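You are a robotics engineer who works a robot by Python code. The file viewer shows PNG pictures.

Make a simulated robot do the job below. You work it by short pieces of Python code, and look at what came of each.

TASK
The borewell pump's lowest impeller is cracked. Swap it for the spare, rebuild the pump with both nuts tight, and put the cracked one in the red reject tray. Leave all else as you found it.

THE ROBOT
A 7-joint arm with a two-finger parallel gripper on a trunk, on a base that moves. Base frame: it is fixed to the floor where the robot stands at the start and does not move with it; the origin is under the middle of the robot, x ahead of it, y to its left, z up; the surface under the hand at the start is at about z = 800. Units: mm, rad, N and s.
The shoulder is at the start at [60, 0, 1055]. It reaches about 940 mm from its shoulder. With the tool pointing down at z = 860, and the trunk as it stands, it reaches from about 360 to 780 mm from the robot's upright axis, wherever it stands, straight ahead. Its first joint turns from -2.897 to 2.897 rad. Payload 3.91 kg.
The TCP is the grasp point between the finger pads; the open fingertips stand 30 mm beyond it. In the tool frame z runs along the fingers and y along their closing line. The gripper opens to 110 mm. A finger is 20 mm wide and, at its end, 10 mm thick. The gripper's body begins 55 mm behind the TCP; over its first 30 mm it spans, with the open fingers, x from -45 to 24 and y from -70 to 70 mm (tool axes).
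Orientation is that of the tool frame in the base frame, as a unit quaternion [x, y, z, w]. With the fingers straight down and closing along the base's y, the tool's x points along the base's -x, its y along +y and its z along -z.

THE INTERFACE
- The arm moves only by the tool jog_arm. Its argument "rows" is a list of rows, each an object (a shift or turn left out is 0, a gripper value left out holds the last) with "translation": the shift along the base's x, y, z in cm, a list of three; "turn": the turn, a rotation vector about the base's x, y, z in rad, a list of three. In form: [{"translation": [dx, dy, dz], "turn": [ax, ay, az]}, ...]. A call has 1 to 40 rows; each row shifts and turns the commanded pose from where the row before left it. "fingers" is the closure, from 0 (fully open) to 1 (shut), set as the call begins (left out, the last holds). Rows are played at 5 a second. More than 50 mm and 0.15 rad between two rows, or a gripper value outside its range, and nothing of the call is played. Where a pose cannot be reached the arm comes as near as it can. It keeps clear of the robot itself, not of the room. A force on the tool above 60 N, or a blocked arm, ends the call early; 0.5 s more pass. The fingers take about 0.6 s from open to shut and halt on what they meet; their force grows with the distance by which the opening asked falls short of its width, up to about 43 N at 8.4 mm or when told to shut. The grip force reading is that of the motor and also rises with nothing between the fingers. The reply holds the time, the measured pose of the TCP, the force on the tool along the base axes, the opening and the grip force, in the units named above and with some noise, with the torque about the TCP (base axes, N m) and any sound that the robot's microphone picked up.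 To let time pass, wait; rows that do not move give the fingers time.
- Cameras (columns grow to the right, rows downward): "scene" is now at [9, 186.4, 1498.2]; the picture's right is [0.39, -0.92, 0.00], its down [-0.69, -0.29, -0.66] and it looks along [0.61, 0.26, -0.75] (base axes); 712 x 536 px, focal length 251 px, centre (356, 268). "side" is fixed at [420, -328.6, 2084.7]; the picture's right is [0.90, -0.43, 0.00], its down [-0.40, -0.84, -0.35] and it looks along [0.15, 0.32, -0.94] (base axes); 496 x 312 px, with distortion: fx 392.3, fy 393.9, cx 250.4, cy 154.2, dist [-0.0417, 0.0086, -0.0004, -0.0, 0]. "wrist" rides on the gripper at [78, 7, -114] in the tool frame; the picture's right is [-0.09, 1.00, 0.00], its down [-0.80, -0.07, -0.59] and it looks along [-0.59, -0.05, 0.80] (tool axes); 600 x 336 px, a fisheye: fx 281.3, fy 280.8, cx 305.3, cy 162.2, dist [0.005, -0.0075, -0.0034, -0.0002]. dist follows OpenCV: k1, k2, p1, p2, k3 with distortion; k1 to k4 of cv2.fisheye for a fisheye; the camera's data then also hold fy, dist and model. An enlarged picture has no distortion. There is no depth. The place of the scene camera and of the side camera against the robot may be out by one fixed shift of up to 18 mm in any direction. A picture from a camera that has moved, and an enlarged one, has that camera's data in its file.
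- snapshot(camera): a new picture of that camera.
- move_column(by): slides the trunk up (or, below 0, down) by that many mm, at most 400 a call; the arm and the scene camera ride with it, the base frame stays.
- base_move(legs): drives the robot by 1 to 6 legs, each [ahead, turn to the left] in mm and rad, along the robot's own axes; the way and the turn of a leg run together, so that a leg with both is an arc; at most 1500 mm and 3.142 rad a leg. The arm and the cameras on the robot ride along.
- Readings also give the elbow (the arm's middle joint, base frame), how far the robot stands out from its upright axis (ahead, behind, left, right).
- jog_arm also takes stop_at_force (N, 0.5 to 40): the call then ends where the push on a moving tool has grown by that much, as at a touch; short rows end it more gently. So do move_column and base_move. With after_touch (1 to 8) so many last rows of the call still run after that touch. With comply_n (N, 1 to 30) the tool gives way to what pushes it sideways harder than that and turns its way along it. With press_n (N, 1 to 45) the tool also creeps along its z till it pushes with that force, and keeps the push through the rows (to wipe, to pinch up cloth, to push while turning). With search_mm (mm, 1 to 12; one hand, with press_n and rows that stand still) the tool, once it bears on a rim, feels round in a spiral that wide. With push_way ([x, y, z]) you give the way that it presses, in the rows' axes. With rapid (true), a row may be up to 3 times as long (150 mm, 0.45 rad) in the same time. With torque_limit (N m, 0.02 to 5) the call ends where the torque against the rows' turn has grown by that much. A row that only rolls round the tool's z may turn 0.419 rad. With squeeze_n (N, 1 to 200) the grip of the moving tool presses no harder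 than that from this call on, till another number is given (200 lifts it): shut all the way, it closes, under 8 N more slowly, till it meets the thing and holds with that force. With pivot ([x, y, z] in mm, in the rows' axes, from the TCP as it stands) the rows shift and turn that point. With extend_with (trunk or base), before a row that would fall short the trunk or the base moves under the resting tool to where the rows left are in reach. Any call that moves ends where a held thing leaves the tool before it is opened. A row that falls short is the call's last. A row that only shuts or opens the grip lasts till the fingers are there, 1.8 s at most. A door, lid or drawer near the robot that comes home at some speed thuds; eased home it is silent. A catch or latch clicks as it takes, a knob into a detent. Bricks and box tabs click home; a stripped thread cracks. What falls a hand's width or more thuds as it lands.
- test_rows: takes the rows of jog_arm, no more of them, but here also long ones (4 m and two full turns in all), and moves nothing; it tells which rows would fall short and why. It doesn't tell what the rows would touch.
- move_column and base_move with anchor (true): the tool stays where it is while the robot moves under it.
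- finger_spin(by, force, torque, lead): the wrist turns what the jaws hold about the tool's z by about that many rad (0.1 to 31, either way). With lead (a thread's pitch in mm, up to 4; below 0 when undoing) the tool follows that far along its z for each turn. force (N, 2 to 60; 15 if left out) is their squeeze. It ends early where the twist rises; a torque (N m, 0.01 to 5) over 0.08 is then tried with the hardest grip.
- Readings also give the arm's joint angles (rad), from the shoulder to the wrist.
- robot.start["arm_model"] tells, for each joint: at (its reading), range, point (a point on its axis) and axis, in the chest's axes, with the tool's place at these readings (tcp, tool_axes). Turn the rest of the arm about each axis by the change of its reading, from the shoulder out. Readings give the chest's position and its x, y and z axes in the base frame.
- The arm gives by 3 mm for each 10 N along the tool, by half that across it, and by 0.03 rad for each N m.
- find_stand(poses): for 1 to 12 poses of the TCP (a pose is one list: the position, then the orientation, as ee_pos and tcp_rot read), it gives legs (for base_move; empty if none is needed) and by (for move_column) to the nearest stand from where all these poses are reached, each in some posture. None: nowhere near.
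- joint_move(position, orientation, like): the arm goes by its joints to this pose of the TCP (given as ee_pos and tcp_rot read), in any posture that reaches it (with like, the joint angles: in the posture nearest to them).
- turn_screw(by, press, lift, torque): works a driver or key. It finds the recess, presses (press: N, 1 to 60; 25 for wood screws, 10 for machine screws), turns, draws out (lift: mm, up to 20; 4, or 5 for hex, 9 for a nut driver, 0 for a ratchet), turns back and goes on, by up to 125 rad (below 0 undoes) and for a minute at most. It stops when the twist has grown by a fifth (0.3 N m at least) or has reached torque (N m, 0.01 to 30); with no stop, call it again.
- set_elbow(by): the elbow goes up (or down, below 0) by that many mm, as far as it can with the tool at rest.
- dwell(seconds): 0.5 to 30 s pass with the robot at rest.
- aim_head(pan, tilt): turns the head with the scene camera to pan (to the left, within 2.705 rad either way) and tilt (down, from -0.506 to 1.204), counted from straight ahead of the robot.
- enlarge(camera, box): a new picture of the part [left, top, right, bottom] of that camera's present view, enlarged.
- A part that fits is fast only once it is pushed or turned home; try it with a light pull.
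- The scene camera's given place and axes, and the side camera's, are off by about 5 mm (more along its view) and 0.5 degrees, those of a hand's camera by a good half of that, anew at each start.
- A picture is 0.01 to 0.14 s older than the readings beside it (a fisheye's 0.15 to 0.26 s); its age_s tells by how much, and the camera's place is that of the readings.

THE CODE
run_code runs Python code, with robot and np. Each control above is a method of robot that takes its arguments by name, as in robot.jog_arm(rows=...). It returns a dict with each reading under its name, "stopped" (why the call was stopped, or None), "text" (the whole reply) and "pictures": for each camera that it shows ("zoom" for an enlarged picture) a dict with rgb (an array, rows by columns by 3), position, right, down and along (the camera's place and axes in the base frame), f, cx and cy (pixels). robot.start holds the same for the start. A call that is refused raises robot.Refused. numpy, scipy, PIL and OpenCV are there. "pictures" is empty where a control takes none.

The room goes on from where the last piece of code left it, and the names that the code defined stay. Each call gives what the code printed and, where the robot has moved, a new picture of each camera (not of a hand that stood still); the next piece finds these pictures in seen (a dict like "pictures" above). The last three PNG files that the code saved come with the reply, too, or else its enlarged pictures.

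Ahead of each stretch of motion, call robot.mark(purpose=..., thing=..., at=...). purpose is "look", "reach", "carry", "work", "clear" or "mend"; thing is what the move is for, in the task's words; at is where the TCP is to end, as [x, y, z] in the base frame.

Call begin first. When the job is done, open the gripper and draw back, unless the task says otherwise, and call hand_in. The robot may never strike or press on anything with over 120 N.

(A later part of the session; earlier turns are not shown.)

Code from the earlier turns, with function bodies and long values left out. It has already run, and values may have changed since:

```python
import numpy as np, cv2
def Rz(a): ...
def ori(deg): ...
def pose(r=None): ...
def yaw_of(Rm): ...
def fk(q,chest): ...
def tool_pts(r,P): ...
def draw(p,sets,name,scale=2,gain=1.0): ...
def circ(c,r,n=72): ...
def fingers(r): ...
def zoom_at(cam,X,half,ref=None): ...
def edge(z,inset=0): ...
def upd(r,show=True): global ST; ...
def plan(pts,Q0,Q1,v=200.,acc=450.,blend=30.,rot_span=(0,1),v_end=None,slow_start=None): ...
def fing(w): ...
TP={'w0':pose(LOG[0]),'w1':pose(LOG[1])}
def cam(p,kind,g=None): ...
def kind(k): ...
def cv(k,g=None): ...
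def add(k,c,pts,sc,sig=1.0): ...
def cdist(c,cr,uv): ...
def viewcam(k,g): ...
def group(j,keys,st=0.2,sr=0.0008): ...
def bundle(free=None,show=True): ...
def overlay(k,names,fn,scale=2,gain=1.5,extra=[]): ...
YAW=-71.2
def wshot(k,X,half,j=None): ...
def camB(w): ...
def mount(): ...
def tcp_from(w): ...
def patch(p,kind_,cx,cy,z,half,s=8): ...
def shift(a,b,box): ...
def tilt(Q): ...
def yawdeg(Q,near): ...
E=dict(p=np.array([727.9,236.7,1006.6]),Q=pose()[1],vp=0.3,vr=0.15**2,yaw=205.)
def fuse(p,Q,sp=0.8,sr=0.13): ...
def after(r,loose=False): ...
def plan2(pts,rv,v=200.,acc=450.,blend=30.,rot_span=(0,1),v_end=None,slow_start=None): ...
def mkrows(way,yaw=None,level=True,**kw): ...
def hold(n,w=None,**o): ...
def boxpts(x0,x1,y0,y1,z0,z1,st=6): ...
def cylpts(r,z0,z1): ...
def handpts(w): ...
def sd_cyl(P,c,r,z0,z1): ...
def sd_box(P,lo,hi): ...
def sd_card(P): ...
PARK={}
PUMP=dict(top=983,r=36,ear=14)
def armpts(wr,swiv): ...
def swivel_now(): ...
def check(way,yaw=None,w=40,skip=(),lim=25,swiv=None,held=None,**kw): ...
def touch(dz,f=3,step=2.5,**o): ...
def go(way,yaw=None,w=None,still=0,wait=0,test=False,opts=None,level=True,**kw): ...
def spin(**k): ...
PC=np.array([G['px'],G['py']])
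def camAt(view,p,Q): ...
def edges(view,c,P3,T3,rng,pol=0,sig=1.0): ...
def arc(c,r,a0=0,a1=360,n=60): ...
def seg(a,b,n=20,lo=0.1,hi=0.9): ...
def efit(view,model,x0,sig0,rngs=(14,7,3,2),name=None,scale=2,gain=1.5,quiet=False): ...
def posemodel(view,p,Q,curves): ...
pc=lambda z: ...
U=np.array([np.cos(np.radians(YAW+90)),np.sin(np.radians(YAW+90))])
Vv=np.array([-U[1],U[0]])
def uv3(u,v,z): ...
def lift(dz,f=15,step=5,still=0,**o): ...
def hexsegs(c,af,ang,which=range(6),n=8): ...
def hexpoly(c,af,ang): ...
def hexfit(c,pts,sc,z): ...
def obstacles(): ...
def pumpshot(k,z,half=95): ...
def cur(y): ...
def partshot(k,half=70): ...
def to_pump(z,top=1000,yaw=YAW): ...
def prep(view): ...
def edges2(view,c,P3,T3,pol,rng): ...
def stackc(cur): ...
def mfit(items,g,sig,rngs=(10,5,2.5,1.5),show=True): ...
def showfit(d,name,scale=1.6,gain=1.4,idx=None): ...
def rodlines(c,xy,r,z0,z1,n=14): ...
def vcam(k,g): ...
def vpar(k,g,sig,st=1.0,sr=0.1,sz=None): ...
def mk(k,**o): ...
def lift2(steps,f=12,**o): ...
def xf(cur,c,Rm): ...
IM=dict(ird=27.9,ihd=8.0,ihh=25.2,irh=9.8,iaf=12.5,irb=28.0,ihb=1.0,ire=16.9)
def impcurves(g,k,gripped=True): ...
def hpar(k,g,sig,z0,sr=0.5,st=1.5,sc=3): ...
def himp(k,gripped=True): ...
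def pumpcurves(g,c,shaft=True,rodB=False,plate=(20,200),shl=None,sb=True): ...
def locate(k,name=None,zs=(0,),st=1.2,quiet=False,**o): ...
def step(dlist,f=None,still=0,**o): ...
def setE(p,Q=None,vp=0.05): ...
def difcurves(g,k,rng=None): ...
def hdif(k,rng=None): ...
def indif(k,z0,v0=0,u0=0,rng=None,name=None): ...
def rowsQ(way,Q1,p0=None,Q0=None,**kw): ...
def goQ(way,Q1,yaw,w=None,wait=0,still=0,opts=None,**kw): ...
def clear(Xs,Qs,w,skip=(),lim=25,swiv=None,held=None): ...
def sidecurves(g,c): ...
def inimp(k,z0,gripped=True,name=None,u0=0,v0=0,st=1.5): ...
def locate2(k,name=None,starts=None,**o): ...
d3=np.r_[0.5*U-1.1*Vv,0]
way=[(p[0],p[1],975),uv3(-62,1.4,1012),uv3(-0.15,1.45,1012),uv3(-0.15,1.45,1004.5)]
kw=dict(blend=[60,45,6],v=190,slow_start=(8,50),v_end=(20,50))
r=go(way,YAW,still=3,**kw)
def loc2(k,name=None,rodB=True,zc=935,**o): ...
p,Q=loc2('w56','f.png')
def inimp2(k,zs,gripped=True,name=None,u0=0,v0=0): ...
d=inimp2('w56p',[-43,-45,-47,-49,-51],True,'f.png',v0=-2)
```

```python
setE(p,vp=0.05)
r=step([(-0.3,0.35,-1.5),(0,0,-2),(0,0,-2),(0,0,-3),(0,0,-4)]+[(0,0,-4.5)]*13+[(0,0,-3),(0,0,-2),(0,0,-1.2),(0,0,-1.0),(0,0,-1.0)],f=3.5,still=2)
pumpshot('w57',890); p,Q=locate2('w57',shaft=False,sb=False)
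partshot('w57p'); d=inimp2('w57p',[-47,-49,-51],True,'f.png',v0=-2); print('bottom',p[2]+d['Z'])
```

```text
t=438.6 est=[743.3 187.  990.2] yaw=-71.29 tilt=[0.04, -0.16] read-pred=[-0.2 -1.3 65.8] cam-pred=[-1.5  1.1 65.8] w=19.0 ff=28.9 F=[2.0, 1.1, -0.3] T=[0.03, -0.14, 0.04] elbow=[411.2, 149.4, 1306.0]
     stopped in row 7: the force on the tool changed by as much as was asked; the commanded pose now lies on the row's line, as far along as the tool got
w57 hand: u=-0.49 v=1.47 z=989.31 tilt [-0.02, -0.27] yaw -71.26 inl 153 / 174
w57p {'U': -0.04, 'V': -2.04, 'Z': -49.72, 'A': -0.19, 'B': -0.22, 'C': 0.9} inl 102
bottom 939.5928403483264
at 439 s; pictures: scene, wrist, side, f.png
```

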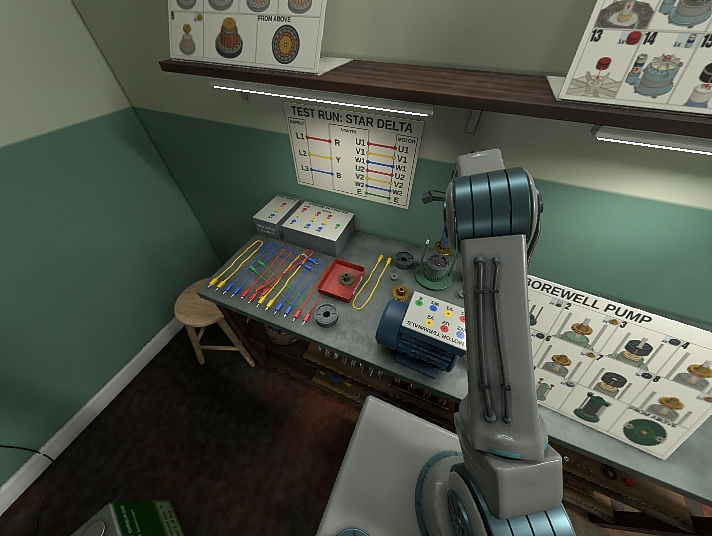

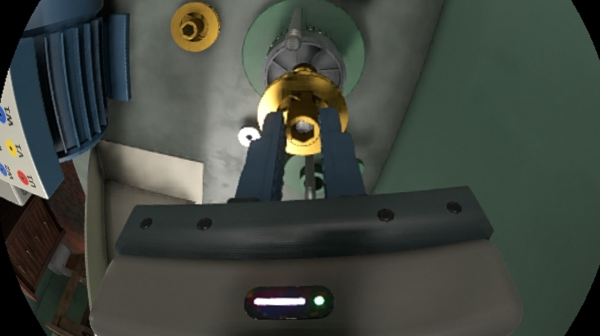

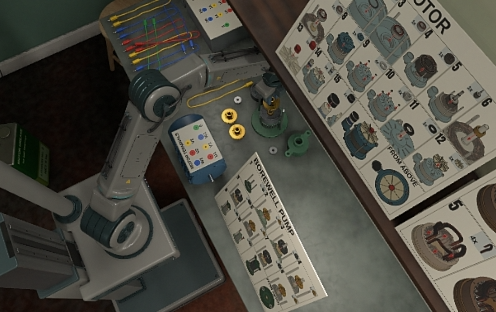

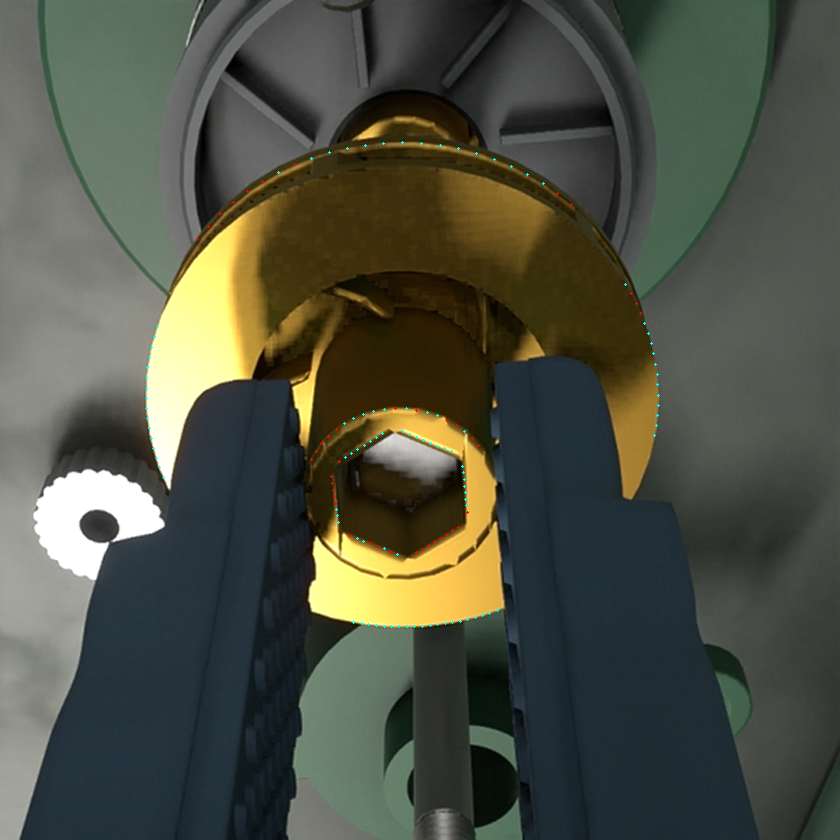

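```python
setE(p,vp=0.05)
r=step([(0.7,0.0,-2)]+[(0,0,-4.5)]*12+[(0,0,-3),(0,0,-2),(0,0,-1.2),(0,0,-1.0),(0,0,-0.8)],f=5,still=2)
pumpshot('w58',890); p,Q=locate2('w58',shaft=False,sb=False)
partshot('w58p'); d=inimp2('w58p',[-47,-49,-51],True,'f.png',v0=-2); print('bottom',p[2]+d['Z'])
```

```text
t=442.7 est=[744.3 187.2 925.5] yaw=-71.26 tilt=[0.02, -0.03] read-pred=[-0.3 -0.4  1.9] cam-pred=[-1.  -0.5  0.3] w=19.0 ff=28.4 F=[0.6, -0.6, 0.6] T=[0.02, 0.01, -0.01] elbow=[427.0, 155.8, 1282.8]
     mean force: [1.31, 0.3, -0.05]
w58 hand: u=-0.52 v=1.18 z=926.55 tilt [0.06, -0.21] yaw -71.37 inl 148 / 174
w58p {'U': -0.03, 'V': -1.91, 'Z': -49.43, 'A': -0.19, 'B': 0.14, 'C': -1.54} inl 82
bottom 877.1182845399985
at 443 s; pictures: scene, wrist, side, f.png
```

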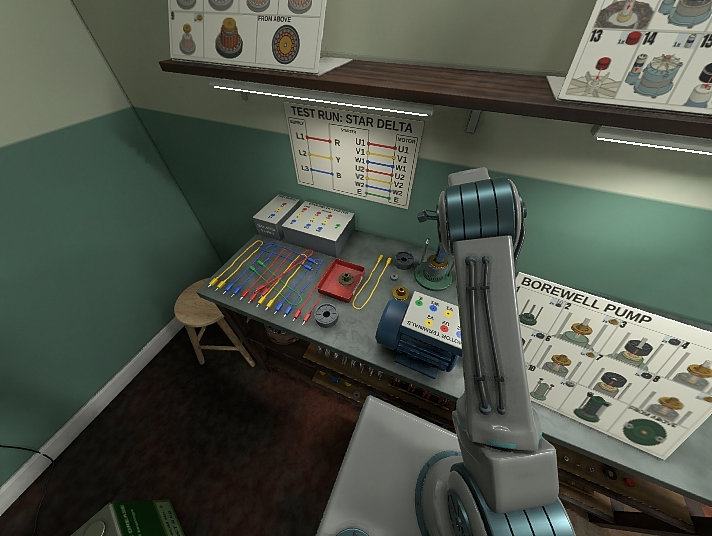

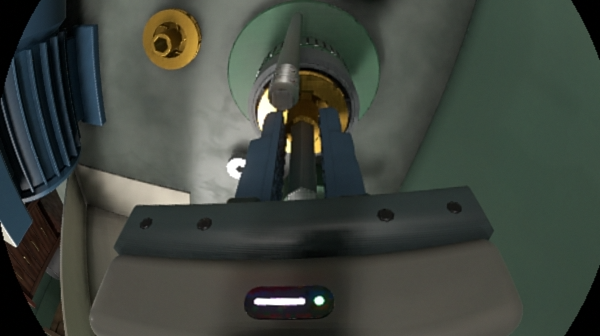

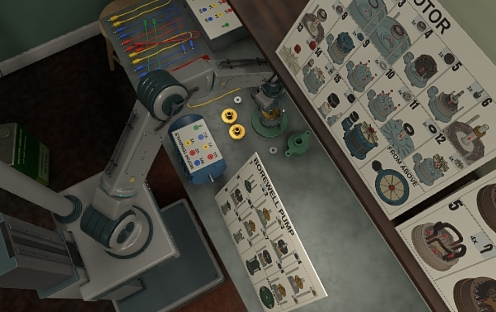

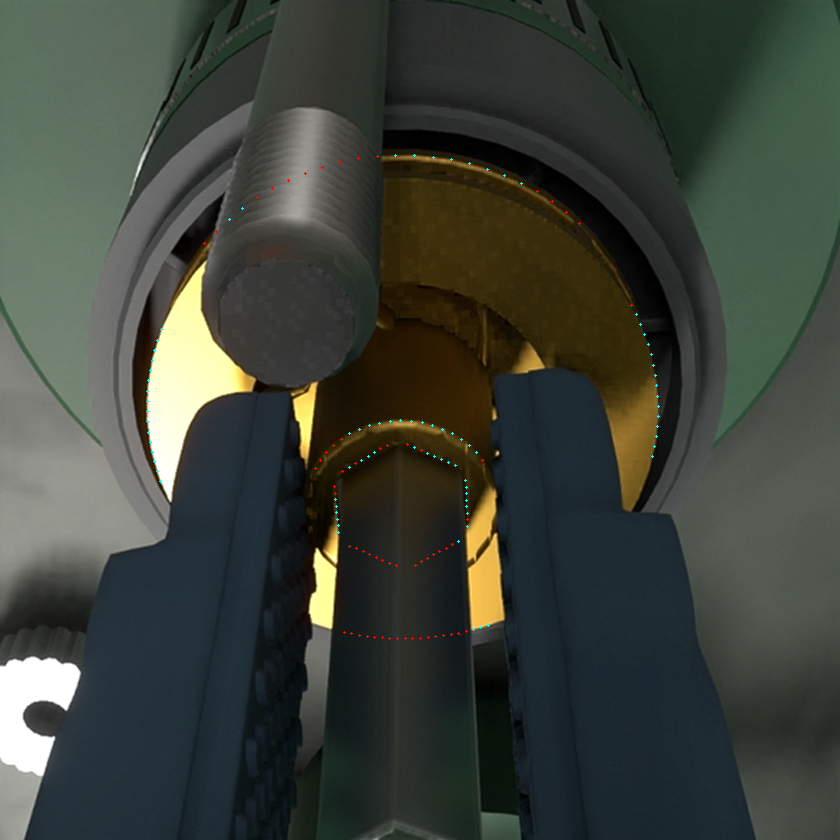

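```python
setE(p,vp=0.05); PUMP['top']=885
robot.mark(purpose='clear',thing='second impeller',at=[float(a) for a in uv3(-0.3,1.2,997)])
r=go([uv3(-0.3,1.2,997)],YAW,w=80,wait=3,v=120,slow_start=(12,60),opts=dict(squeeze_n=30))
if not r['stopped']:
    D2=np.array([433.,444.])
    robot.mark(purpose='reach',thing='middle diffuser',at=[D2[0],D2[1],843])
    way=[uv3(-65,8,1022),(575,330,1028),(D2[0],D2[1],965),(D2[0],D2[1],868)]
    kw=dict(blend=[50,70,55],v=220)
    check(way,YAW,80,lim=25,**kw)
    r=go(way,YAW,still=2,**kw)
    partshot('w59',80); d=indif('w59',-69,0,0,name='f.png'); print(d)
```

```text
t=445.2 est=[744.2 187.  997. ] yaw=-71.23 tilt=[0.0, -0.02] read-pred=[ 1.9 -0.1  0.6] cam-pred=[-0.1  1.4 -0.4] w=80.0 ff=0.1 F=[-0.9, 0.4, 1.0] T=[-0.04, 0.05, 0.01] elbow=[410.8, 147.2, 1305.1]
swivel 19 finger-D2 9 at [433, 444, 868]; finger-motor 18 at [576, 322, 1023]; finger-tray 19 at [433, 444, 868]; finger-rodA 21 at [678, 189, 1020]; finger-shaft 24 at [711, 181, 1010]
t=448.7 est=[432.9 444.1 868.2] yaw=-71.21 tilt=[-0.0, 0.0] read-pred=[-0.7 -0.2  1.6] cam-pred=[-0.2  1.  -0.3] w=80.0 ff=0.2 F=[0.5, 0.1, -0.1] T=[0.0, -0.03, -0.02] elbow=[254.1, 265.7, 1318.1]
     mean force: [0.06, 0.15, -0.35]
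w59U=-0.09±0.04 w59V=-0.93±0.04 w59Z=-68.80±0.06 w59A=0.20±0.06 w59B=0.09±0.09 inl ['284/310']
{'U': np.float64(-0.09084603213736099), 'V': np.float64(-0.933275118490648), 'Z': np.float64(-68.80434032113774), 'A': np.float64(0.1953520678424039), 'B': np.float64(0.08661242554780252)}
at 449 s; pictures: scene, wrist, side, f.png
```

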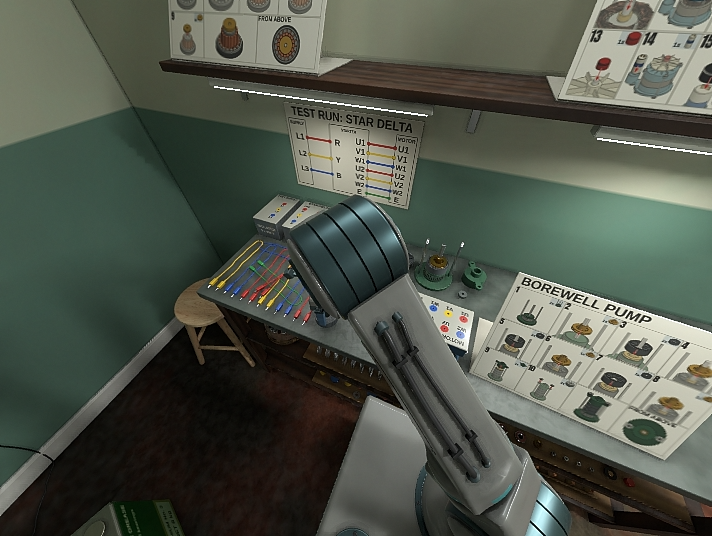

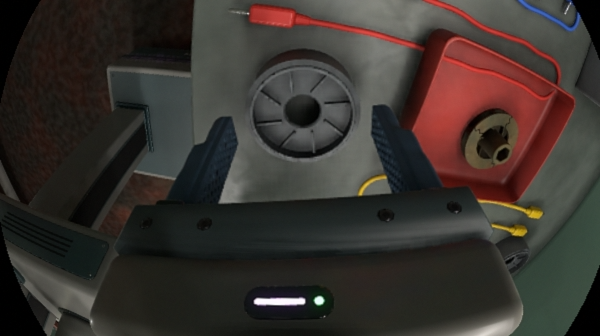

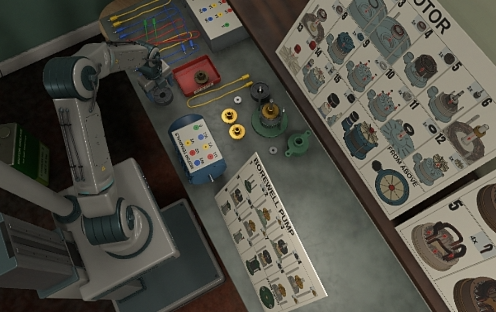

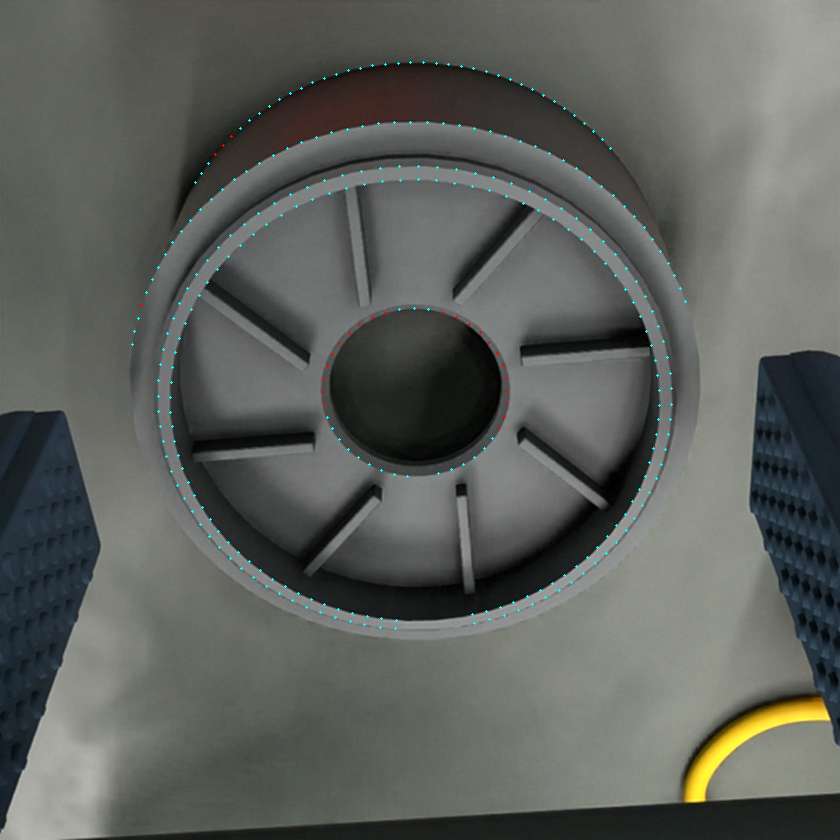

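```python
r=go([E['p']+[0,0,-24.0]],YAW,v=80)
if not r['stopped']:
    r=hold(1,w=0,squeeze_n=22)
    partshot('w60',75); d=indif('w60',-44.5,-1,0); print(d)
    PARK.pop('D2',None); p=E['p']; vt=0.1-d['V']
    way=[(p[0],p[1],985),(575,335,1040),uv3(-75,vt,1022),uv3(-0.2,vt,1018),uv3(-0.2,vt,990)]
    kw=dict(blend=[70,60,45,12],v=190,slow_start=(12,40),v_end=(45,70))
    check(way,YAW,72,lim=25,held=(36,-d['Z']-30,29),**kw)
```

```text
t=449.5 est=[433.1 444.2 844.2] yaw=-71.25 tilt=[-0.01, -0.01] read-pred=[1.  0.3 0.6] cam-pred=[ 0.7  0.4 -0.4] w=80.0 ff=0.2 F=[0.4, 0.4, 1.1] T=[-0.02, 0.0, 0.0] elbow=[257.0, 276.5, 1306.2]
t=450.3 est=[433.3 444.4 844.1] yaw=-71.17 tilt=[-0.0, -0.02] read-pred=[0.9 0.5 0.5] cam-pred=[ 0.6  1.1 -1.9] w=72.0 ff=21.4 F=[0.7, 0.6, 0.7] T=[0.05, 0.04, 0.0] elbow=[261.9, 277.2, 1307.5]
     mean force: [-0.08, -0.11, 0.27]
w60U=0.04±0.03 w60V=-0.08±0.04 w60Z=-44.76±0.05 w60A=0.18±0.05 w60B=0.08±0.07 inl ['284/310']
{'U': np.float64(0.04382551281670768), 'V': np.float64(-0.07882242654143151), 'Z': np.float64(-44.76231482015012), 'A': np.float64(0.18409889684837552), 'B': np.float64(0.0838261228442663)}
swivel 13 held-rodA 12 at [744, 186, 990]; held-rodB 13 at [744, 186, 999]; finger-tray 17 at [433, 444, 844]; held-shaft 19 at [718, 177, 1020]; held-motor 23 at [564, 339, 1033]
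at 450 s; pictures: scene, wrist, side, 511_zoom.png
```

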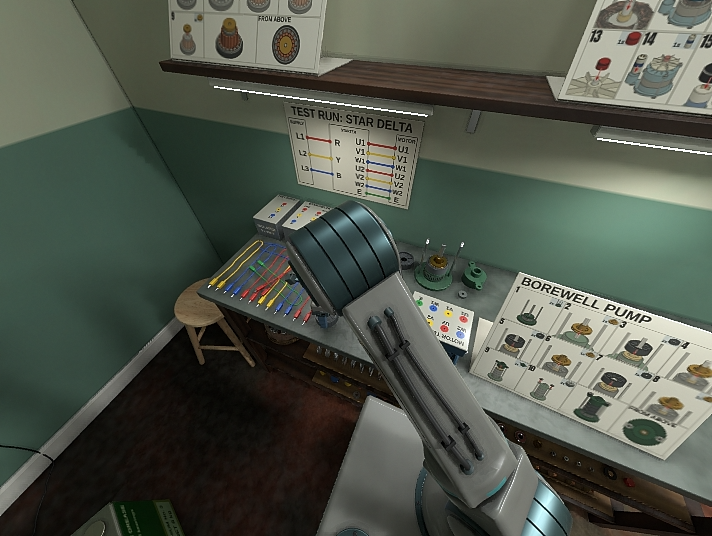

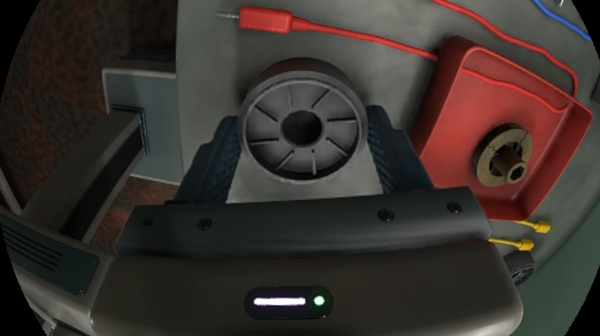

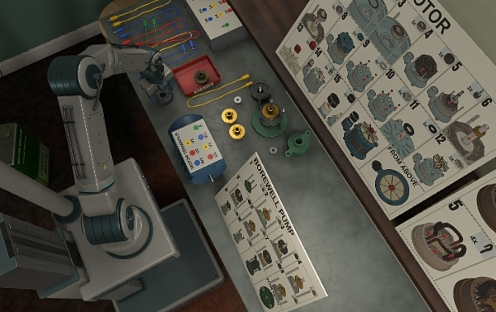

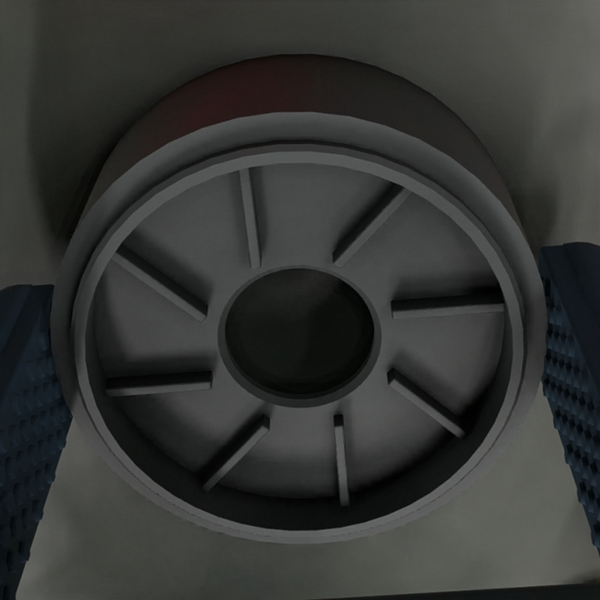

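```python
robot.mark(purpose='carry',thing='middle diffuser',at=[float(a) for a in uv3(-0.2,vt,922)])
r=go(way,YAW,still=3,**kw)
p,Q=loc2('w61',None,rodB=False)
partshot('w61p',75); d=indif('w61p',-44.8,0,0,name='f2.png'); print(d)
```

```text
t=455.2 est=[744.1 185.9 989.8] yaw=-71.11 tilt=[0.01, -0.01] read-pred=[-1.3 -1.1 -0.1] cam-pred=[-1.1  0.5 -1.3] w=72.0 ff=21.1 F=[-0.4, 0.3, -0.4] T=[0.0, 0.02, 0.0] elbow=[412.1, 148.4, 1307.8]
     mean force: [0.01, 0.06, -0.49]
w61 hand: u=-1.89 v=0.54 z=988.19 tilt [-0.08, -0.16] yaw -71.09 inl 142 / 174
w61pU=0.05±0.03 w61pV=-0.05±0.03 w61pZ=-44.72±0.04 w61pA=0.18±0.05 w61pB=0.06±0.07 inl ['280/310']
{'U': np.float64(0.05479848234406212), 'V': np.float64(-0.05386086353535509), 'Z': np.float64(-44.719358758742565), 'A': np.float64(0.1847805048190439), 'B': np.float64(0.05575196152820164)}
at 455 s; pictures: scene, wrist, side, f2.png
```

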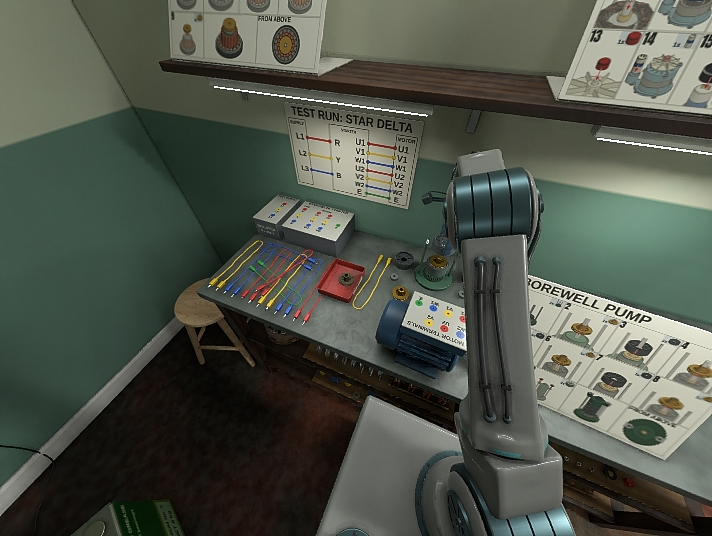

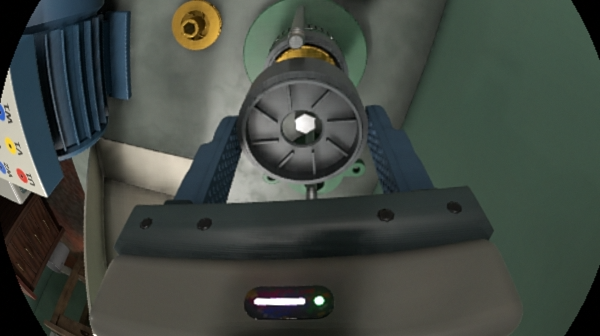

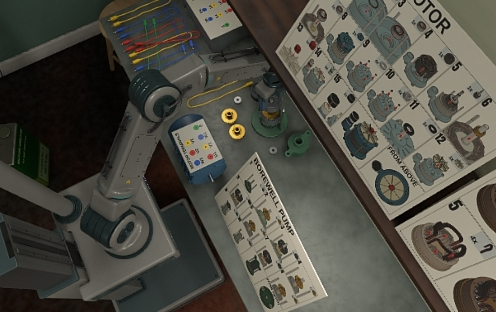

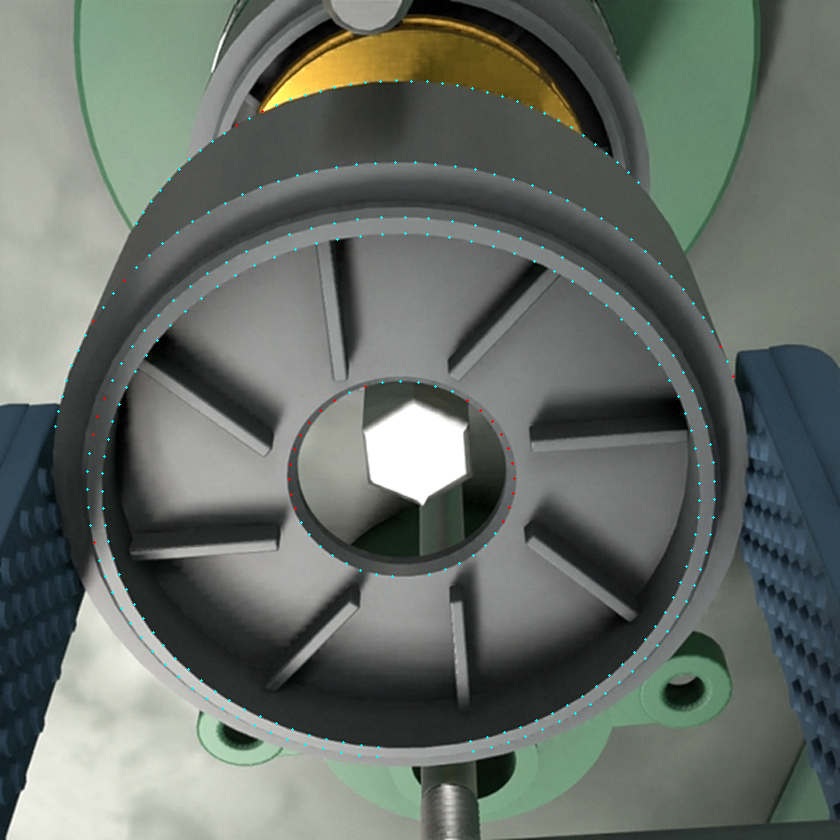

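```python
setE(p,vp=0.05)
r=step([(1.2,-0.4,-3.5),(0.5,-0.2,-4.5)]+[(0,0,-5)]*9+[(0,0,-4),(0,0,-3),(0,0,-2),(0,0,-1.5),(0,0,-1.2),(0,0,-1.2),(0,0,-0.8)],f=3.5,still=2)
pumpshot('w62',890); p,Q=locate2('w62',shaft=False,sb=False)
partshot('w62p',75); d=indif('w62p',-44.7,0,0,name='f2.png'); print(d,'bottom',p[2]+d['Z'])
```

```text
t=459.4 est=[744.5 185.8 921.5] yaw=-71.06 tilt=[0.02, -0.02] read-pred=[ 0.8 -0.4  1. ] cam-pred=[-0.7  0.8 -0.5] w=72.0 ff=22.1 F=[-0.3, -0.4, -1.2] T=[-0.01, 0.01, 0.04] elbow=[429.2, 157.3, 1280.4]
     mean force: [-0.02, -0.06, -0.65]
w62 hand: u=0.29 v=-0.63 z=921.69 tilt [-0.03, -0.14] yaw -71.11 inl 155 / 174
w62pU=0.00±0.04 w62pV=-0.11±0.04 w62pZ=-44.85±0.05 w62pA=0.17±0.07 w62pB=0.09±0.09 inl ['212/310']
{'U': np.float64(0.0035193293284997247), 'V': np.float64(-0.10548647906409932), 'Z': np.float64(-44.854574372838265), 'A': np.float64(0.1651139428959462), 'B': np.float64(0.08612020849047561)} bottom 876.8358385746004
at 459 s; pictures: scene, wrist, side, f2.png
```

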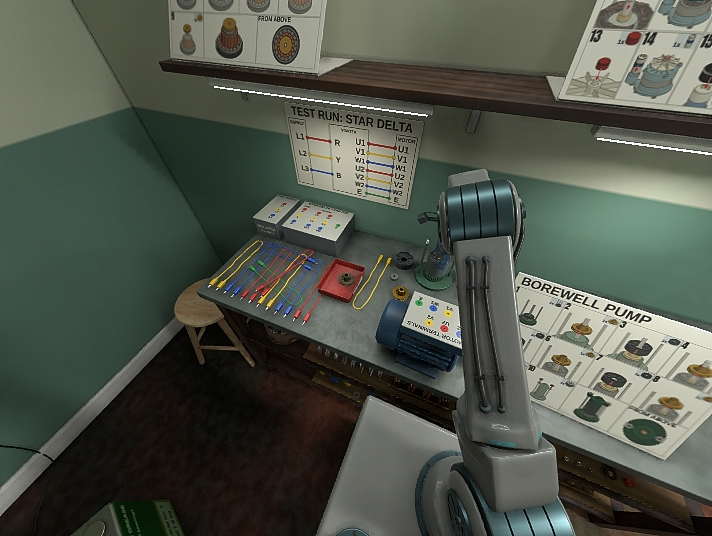

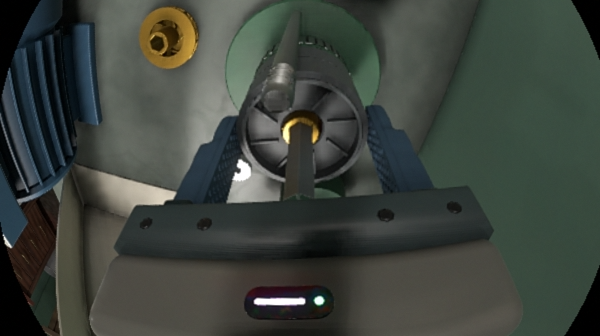

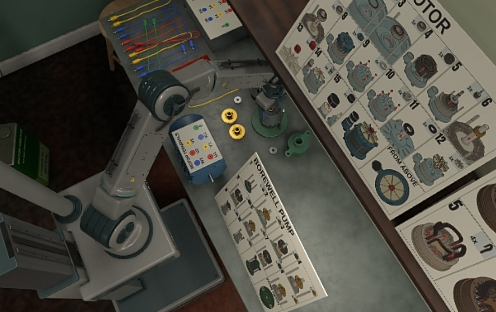

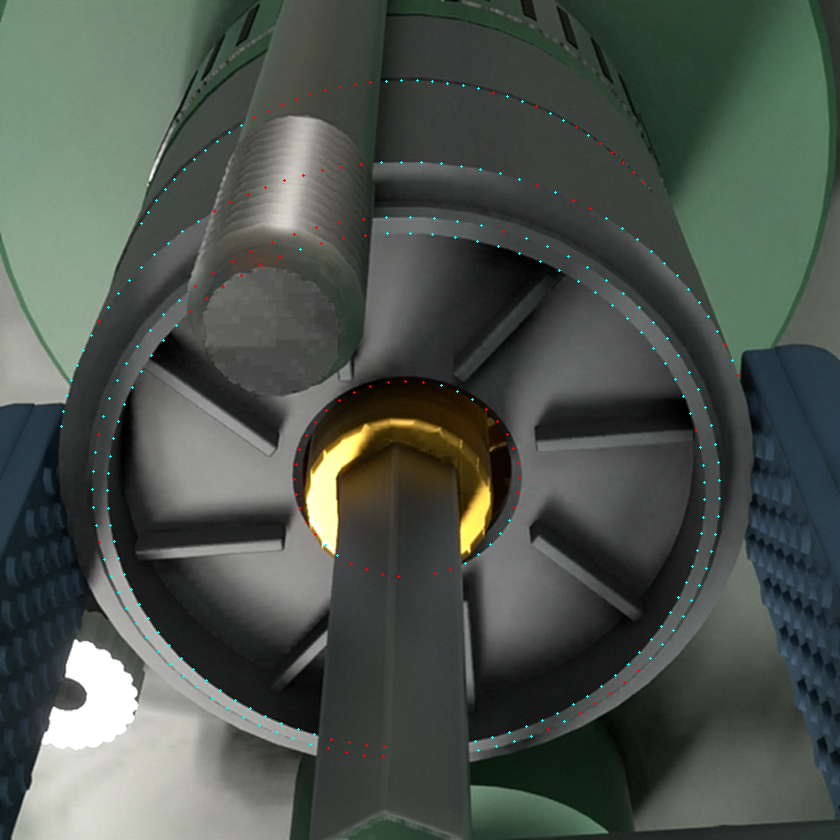

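```python
setE(p,vp=0.05); PUMP['top']=906
robot.mark(purpose='clear',thing='middle diffuser',at=[float(a) for a in uv3(0,0,998)])
r=go([uv3(0.2,-0.4,950),uv3(0,0,998)],YAW,w=80,wait=3,v=120,slow_start=(16,60),opts=dict(squeeze_n=40))
if not r['stopped']:
    pumpshot('w63',900); p,Q=locate2('w63',shaft=False,sb=False); d=indif('w63',876.7-p[2],0,0,name='f2.png'); print(d,'bottom',p[2]+d['Z'])
    I3=np.array([620.6,197.2])
    robot.mark(purpose='reach',thing='third impeller',at=[I3[0],I3[1],841])
    way=[uv3(-62,8,1006),(I3[0],I3[1],970),(I3[0],I3[1],866)]
    kw=dict(blend=[50,55],v=200)
    check(way,YAW,70,lim=25,**kw)
    r=go(way,YAW,w=32,still=2,**kw)
    partshot('w64'); d=inimp2('w64',[-66,-68],False,'f.png',v0=-1.3)
```

```text
t=461.7 est=[744.8 185.7 998.1] yaw=-71.11 tilt=[-0.0, 0.0] read-pred=[ 0.7 -0.2  0.8] cam-pred=[ 0.6 -0.8  0.1] w=80.3 ff=0.0 F=[0.0, 0.8, -0.3] T=[-0.03, 0.04, 0.03] elbow=[409.2, 148.5, 1306.7]
w63 hand: u=-0.09 v=-1.00 z=996.22 tilt [-0.09, -0.25] yaw -71.07 inl 160 / 174
w63U=0.13±0.09 w63V=0.50±0.10 w63Z=-119.84±0.14 w63A=0.03±0.15 w63B=0.07±0.20 inl ['235/310']
{'U': np.float64(0.12642031498034736), 'V': np.float64(0.5023847746045257), 'Z': np.float64(-119.84125094937515), 'A': np.float64(0.03418274406330589), 'B': np.float64(0.07414565746192774)} bottom 876.3772578878697
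swivel 20 finger-shaft 15 at [712, 180, 1001]; body-motor 21 at [621, 197, 899]
t=464.0 est=[620.5 197.7 866.3] yaw=-71.21 tilt=[-0.01, 0.02] read-pred=[0.8 2.2 0.9] cam-pred=[-1.6  2.   1.7] w=32.2 ff=0.1 F=[0.0, -0.8, -0.4] T=[0.04, -0.04, 0.02] elbow=[376.5, 172.0, 1325.0]
     mean force: [-0.11, 0.27, -0.2]
w64 {'U': -1.22, 'V': -1.99, 'Z': -69.21, 'A': 0.08, 'B': -0.19, 'C': 0.5} inl 109
at 464 s; pictures: scene, wrist, side, f2.png, f.png
```

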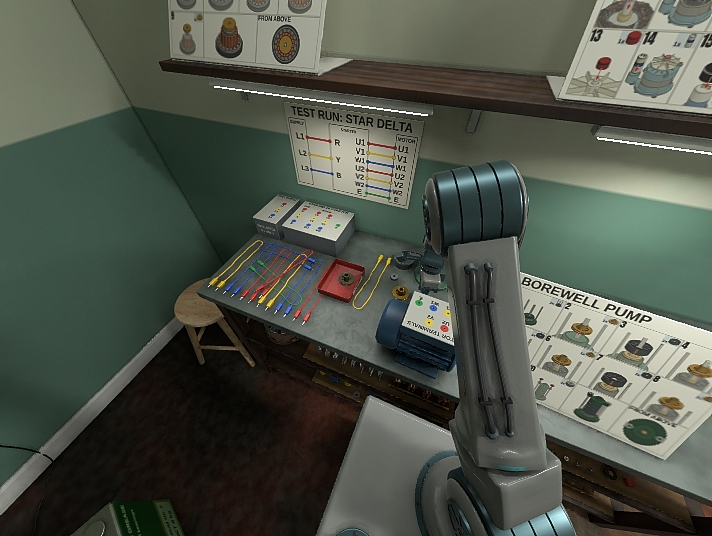

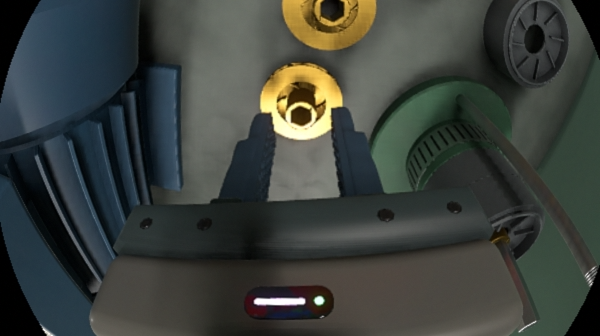

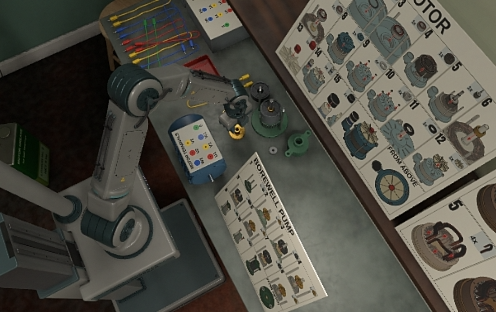

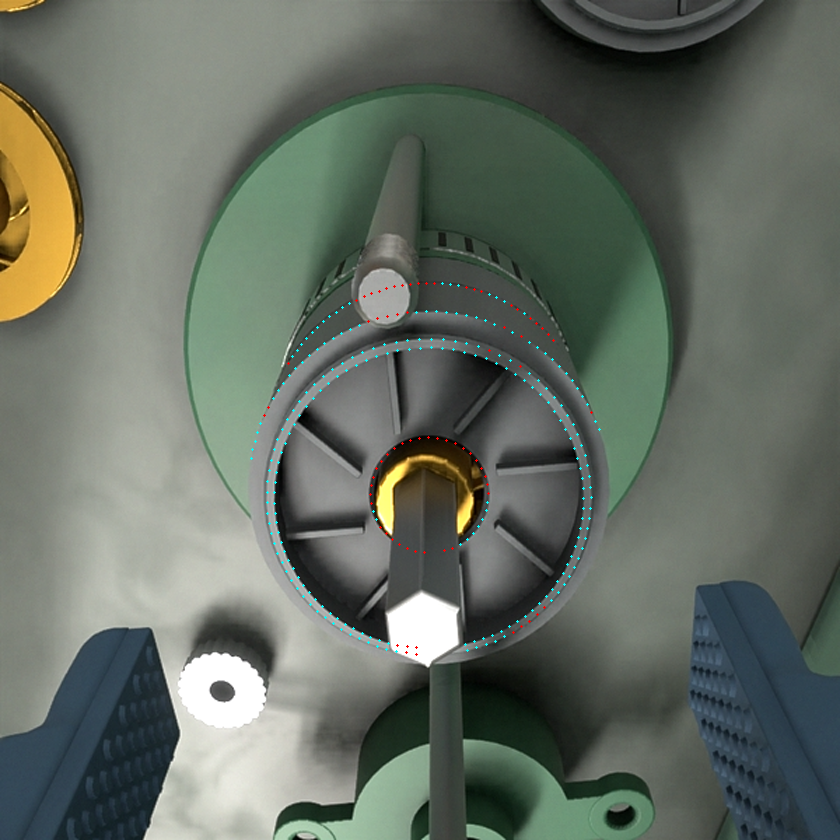

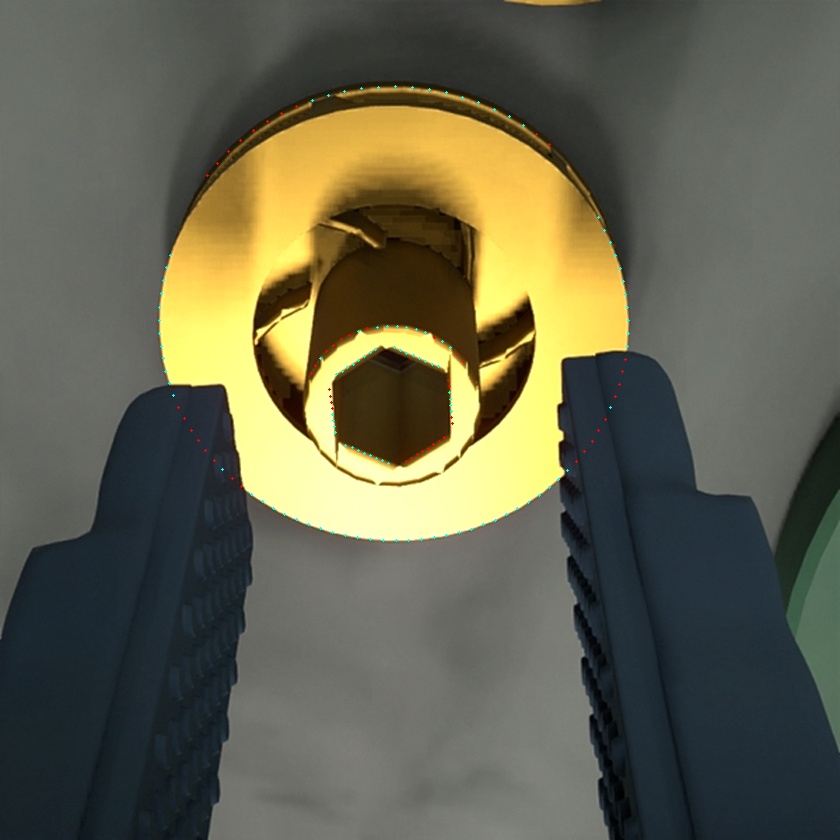

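```python
d3=np.r_[-1.2*U-0.6*Vv,0]
r=go([E['p']+d3+[0,0,-12],E['p']+d3+[0,0,-27.0]],YAW,v=80,blend=6)
if not r['stopped']:
    r=hold(2,w=0,squeeze_n=40)
    partshot('w65'); d=inimp2('w65',[-42,-44],True,v0=-1.3)
    robot.mark(purpose='carry',thing='third impeller',at=[float(a) for a in uv3(-0.15,-0.6-d['V'],903-d['Z'])])
    r=lift2([2,3,4,5],f=10)
    partshot('w66'); d=inimp2('w66',[-42,-44,-47],True,'f.png',v0=-1.3)
```

```text
t=465.1 est=[619.8 196.8 839.6] yaw=-71.21 tilt=[-0.01, -0.0] read-pred=[ 1.3 -0.7  1.6] cam-pred=[0.2 0.6 0.4] w=32.2 ff=0.0 F=[0.8, -0.6, 0.0] T=[0.02, -0.03, -0.01] elbow=[387.9, 173.3, 1308.8]
t=465.9 est=[619.9 196.8 839.7] yaw=-71.22 tilt=[-0.01, 0.02] read-pred=[ 1.2 -0.7  1.2] cam-pred=[0.1 0.6 0.1] w=18.7 ff=42.8 F=[-0.1, -0.2, 0.9] T=[0.02, 0.05, 0.0] elbow=[387.9, 173.3, 1308.8]
     mean force: [-0.02, -0.25, -0.16]
w65 {'U': -0.0, 'V': -0.65, 'Z': -41.53, 'A': 0.05, 'B': -0.13, 'C': 0.15} inl 104
t=467.2 est=[620.1 196.8 853.7] yaw=-71.23 tilt=[-0.02, 0.03] read-pred=[ 1.7  0.  -0.5] cam-pred=[ 0.   0.7 -0.1] w=18.7 ff=43.2 F=[0.5, -0.4, -1.5] T=[0.04, 0.01, 0.01] elbow=[381.4, 174.1, 1319.8]
w66 {'U': -0.01, 'V': -0.69, 'Z': -41.58, 'A': 0.04, 'B': -0.11, 'C': 0.09} inl 106
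at 467 s; pictures: scene, wrist, side, f.png
```

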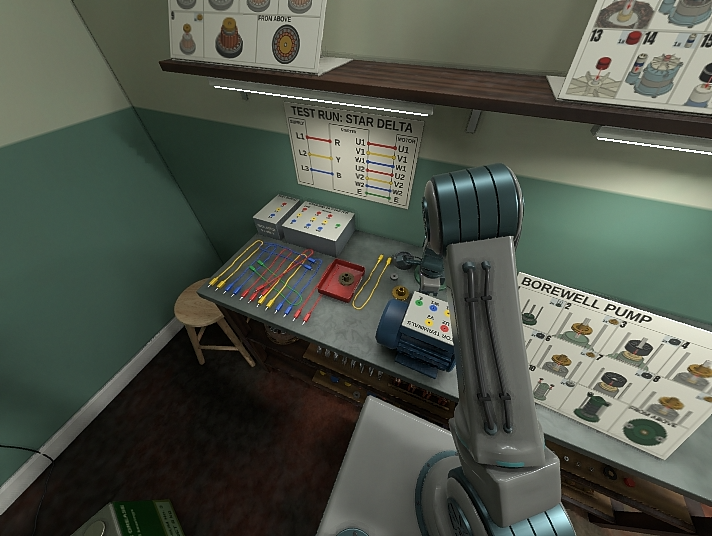

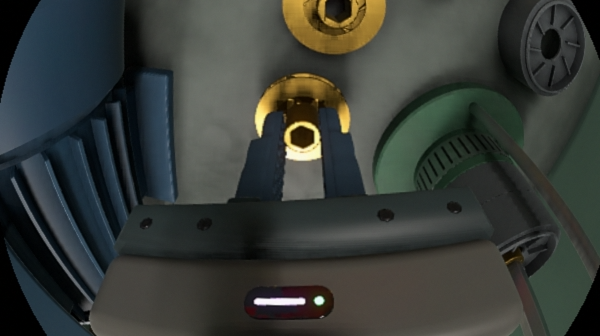

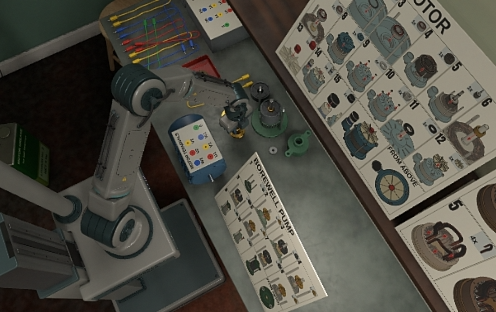

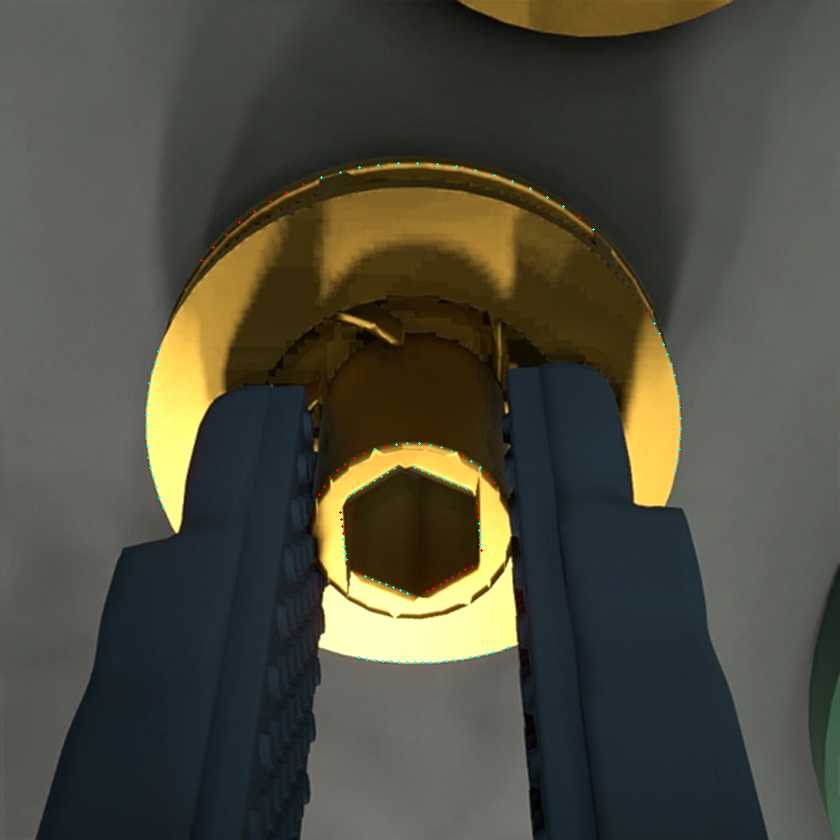

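```python
PARK.pop('I3',None); PARK.pop('I3h',None)
p=E['p']; vt=-0.6-d['V']
way=[(p[0],p[1],975),uv3(-62,vt,1014),uv3(-0.15,vt,1014),uv3(-0.15,vt,1006)]
kw=dict(blend=[60,45,6],v=170,acc=350,v_end=(20,50))
check(way,YAW,19,lim=20,held=(28,11.6,8),**kw)
r=go(way,YAW,still=3,**kw)
p,Q=loc2('w67','f.png')
partshot('w67p'); d=inimp2('w67p',[-42,-45,-48],True,v0=-0.7)
```

```text
swivel 15 held-I4 15 at [620, 197, 854]; held-shaft 16 at [724, 179, 1014]
t=470.2 est=[ 744.4  185.9 1005.9] yaw=-71.20 tilt=[-0.02, 0.03] read-pred=[-0.1 -0.4 -0.1] cam-pred=[-1.1  0.7 -0.7] w=18.7 ff=42.8 F=[-0.7, 0.0, -1.7] T=[0.0, -0.03, -0.02] elbow=[411.2, 147.0, 1307.8]
     mean force: [0.07, 0.02, -1.09]
w67 hand: u=-0.06 v=0.10 z=1005.60 tilt [-0.22, -0.12] yaw -71.34 inl 170 / 198
w67p {'U': -0.01, 'V': -1.05, 'Z': -41.85, 'A': 0.82, 'B': -0.02, 'C': 0.3} inl 87
at 470 s; pictures: scene, wrist, side, f.png
```

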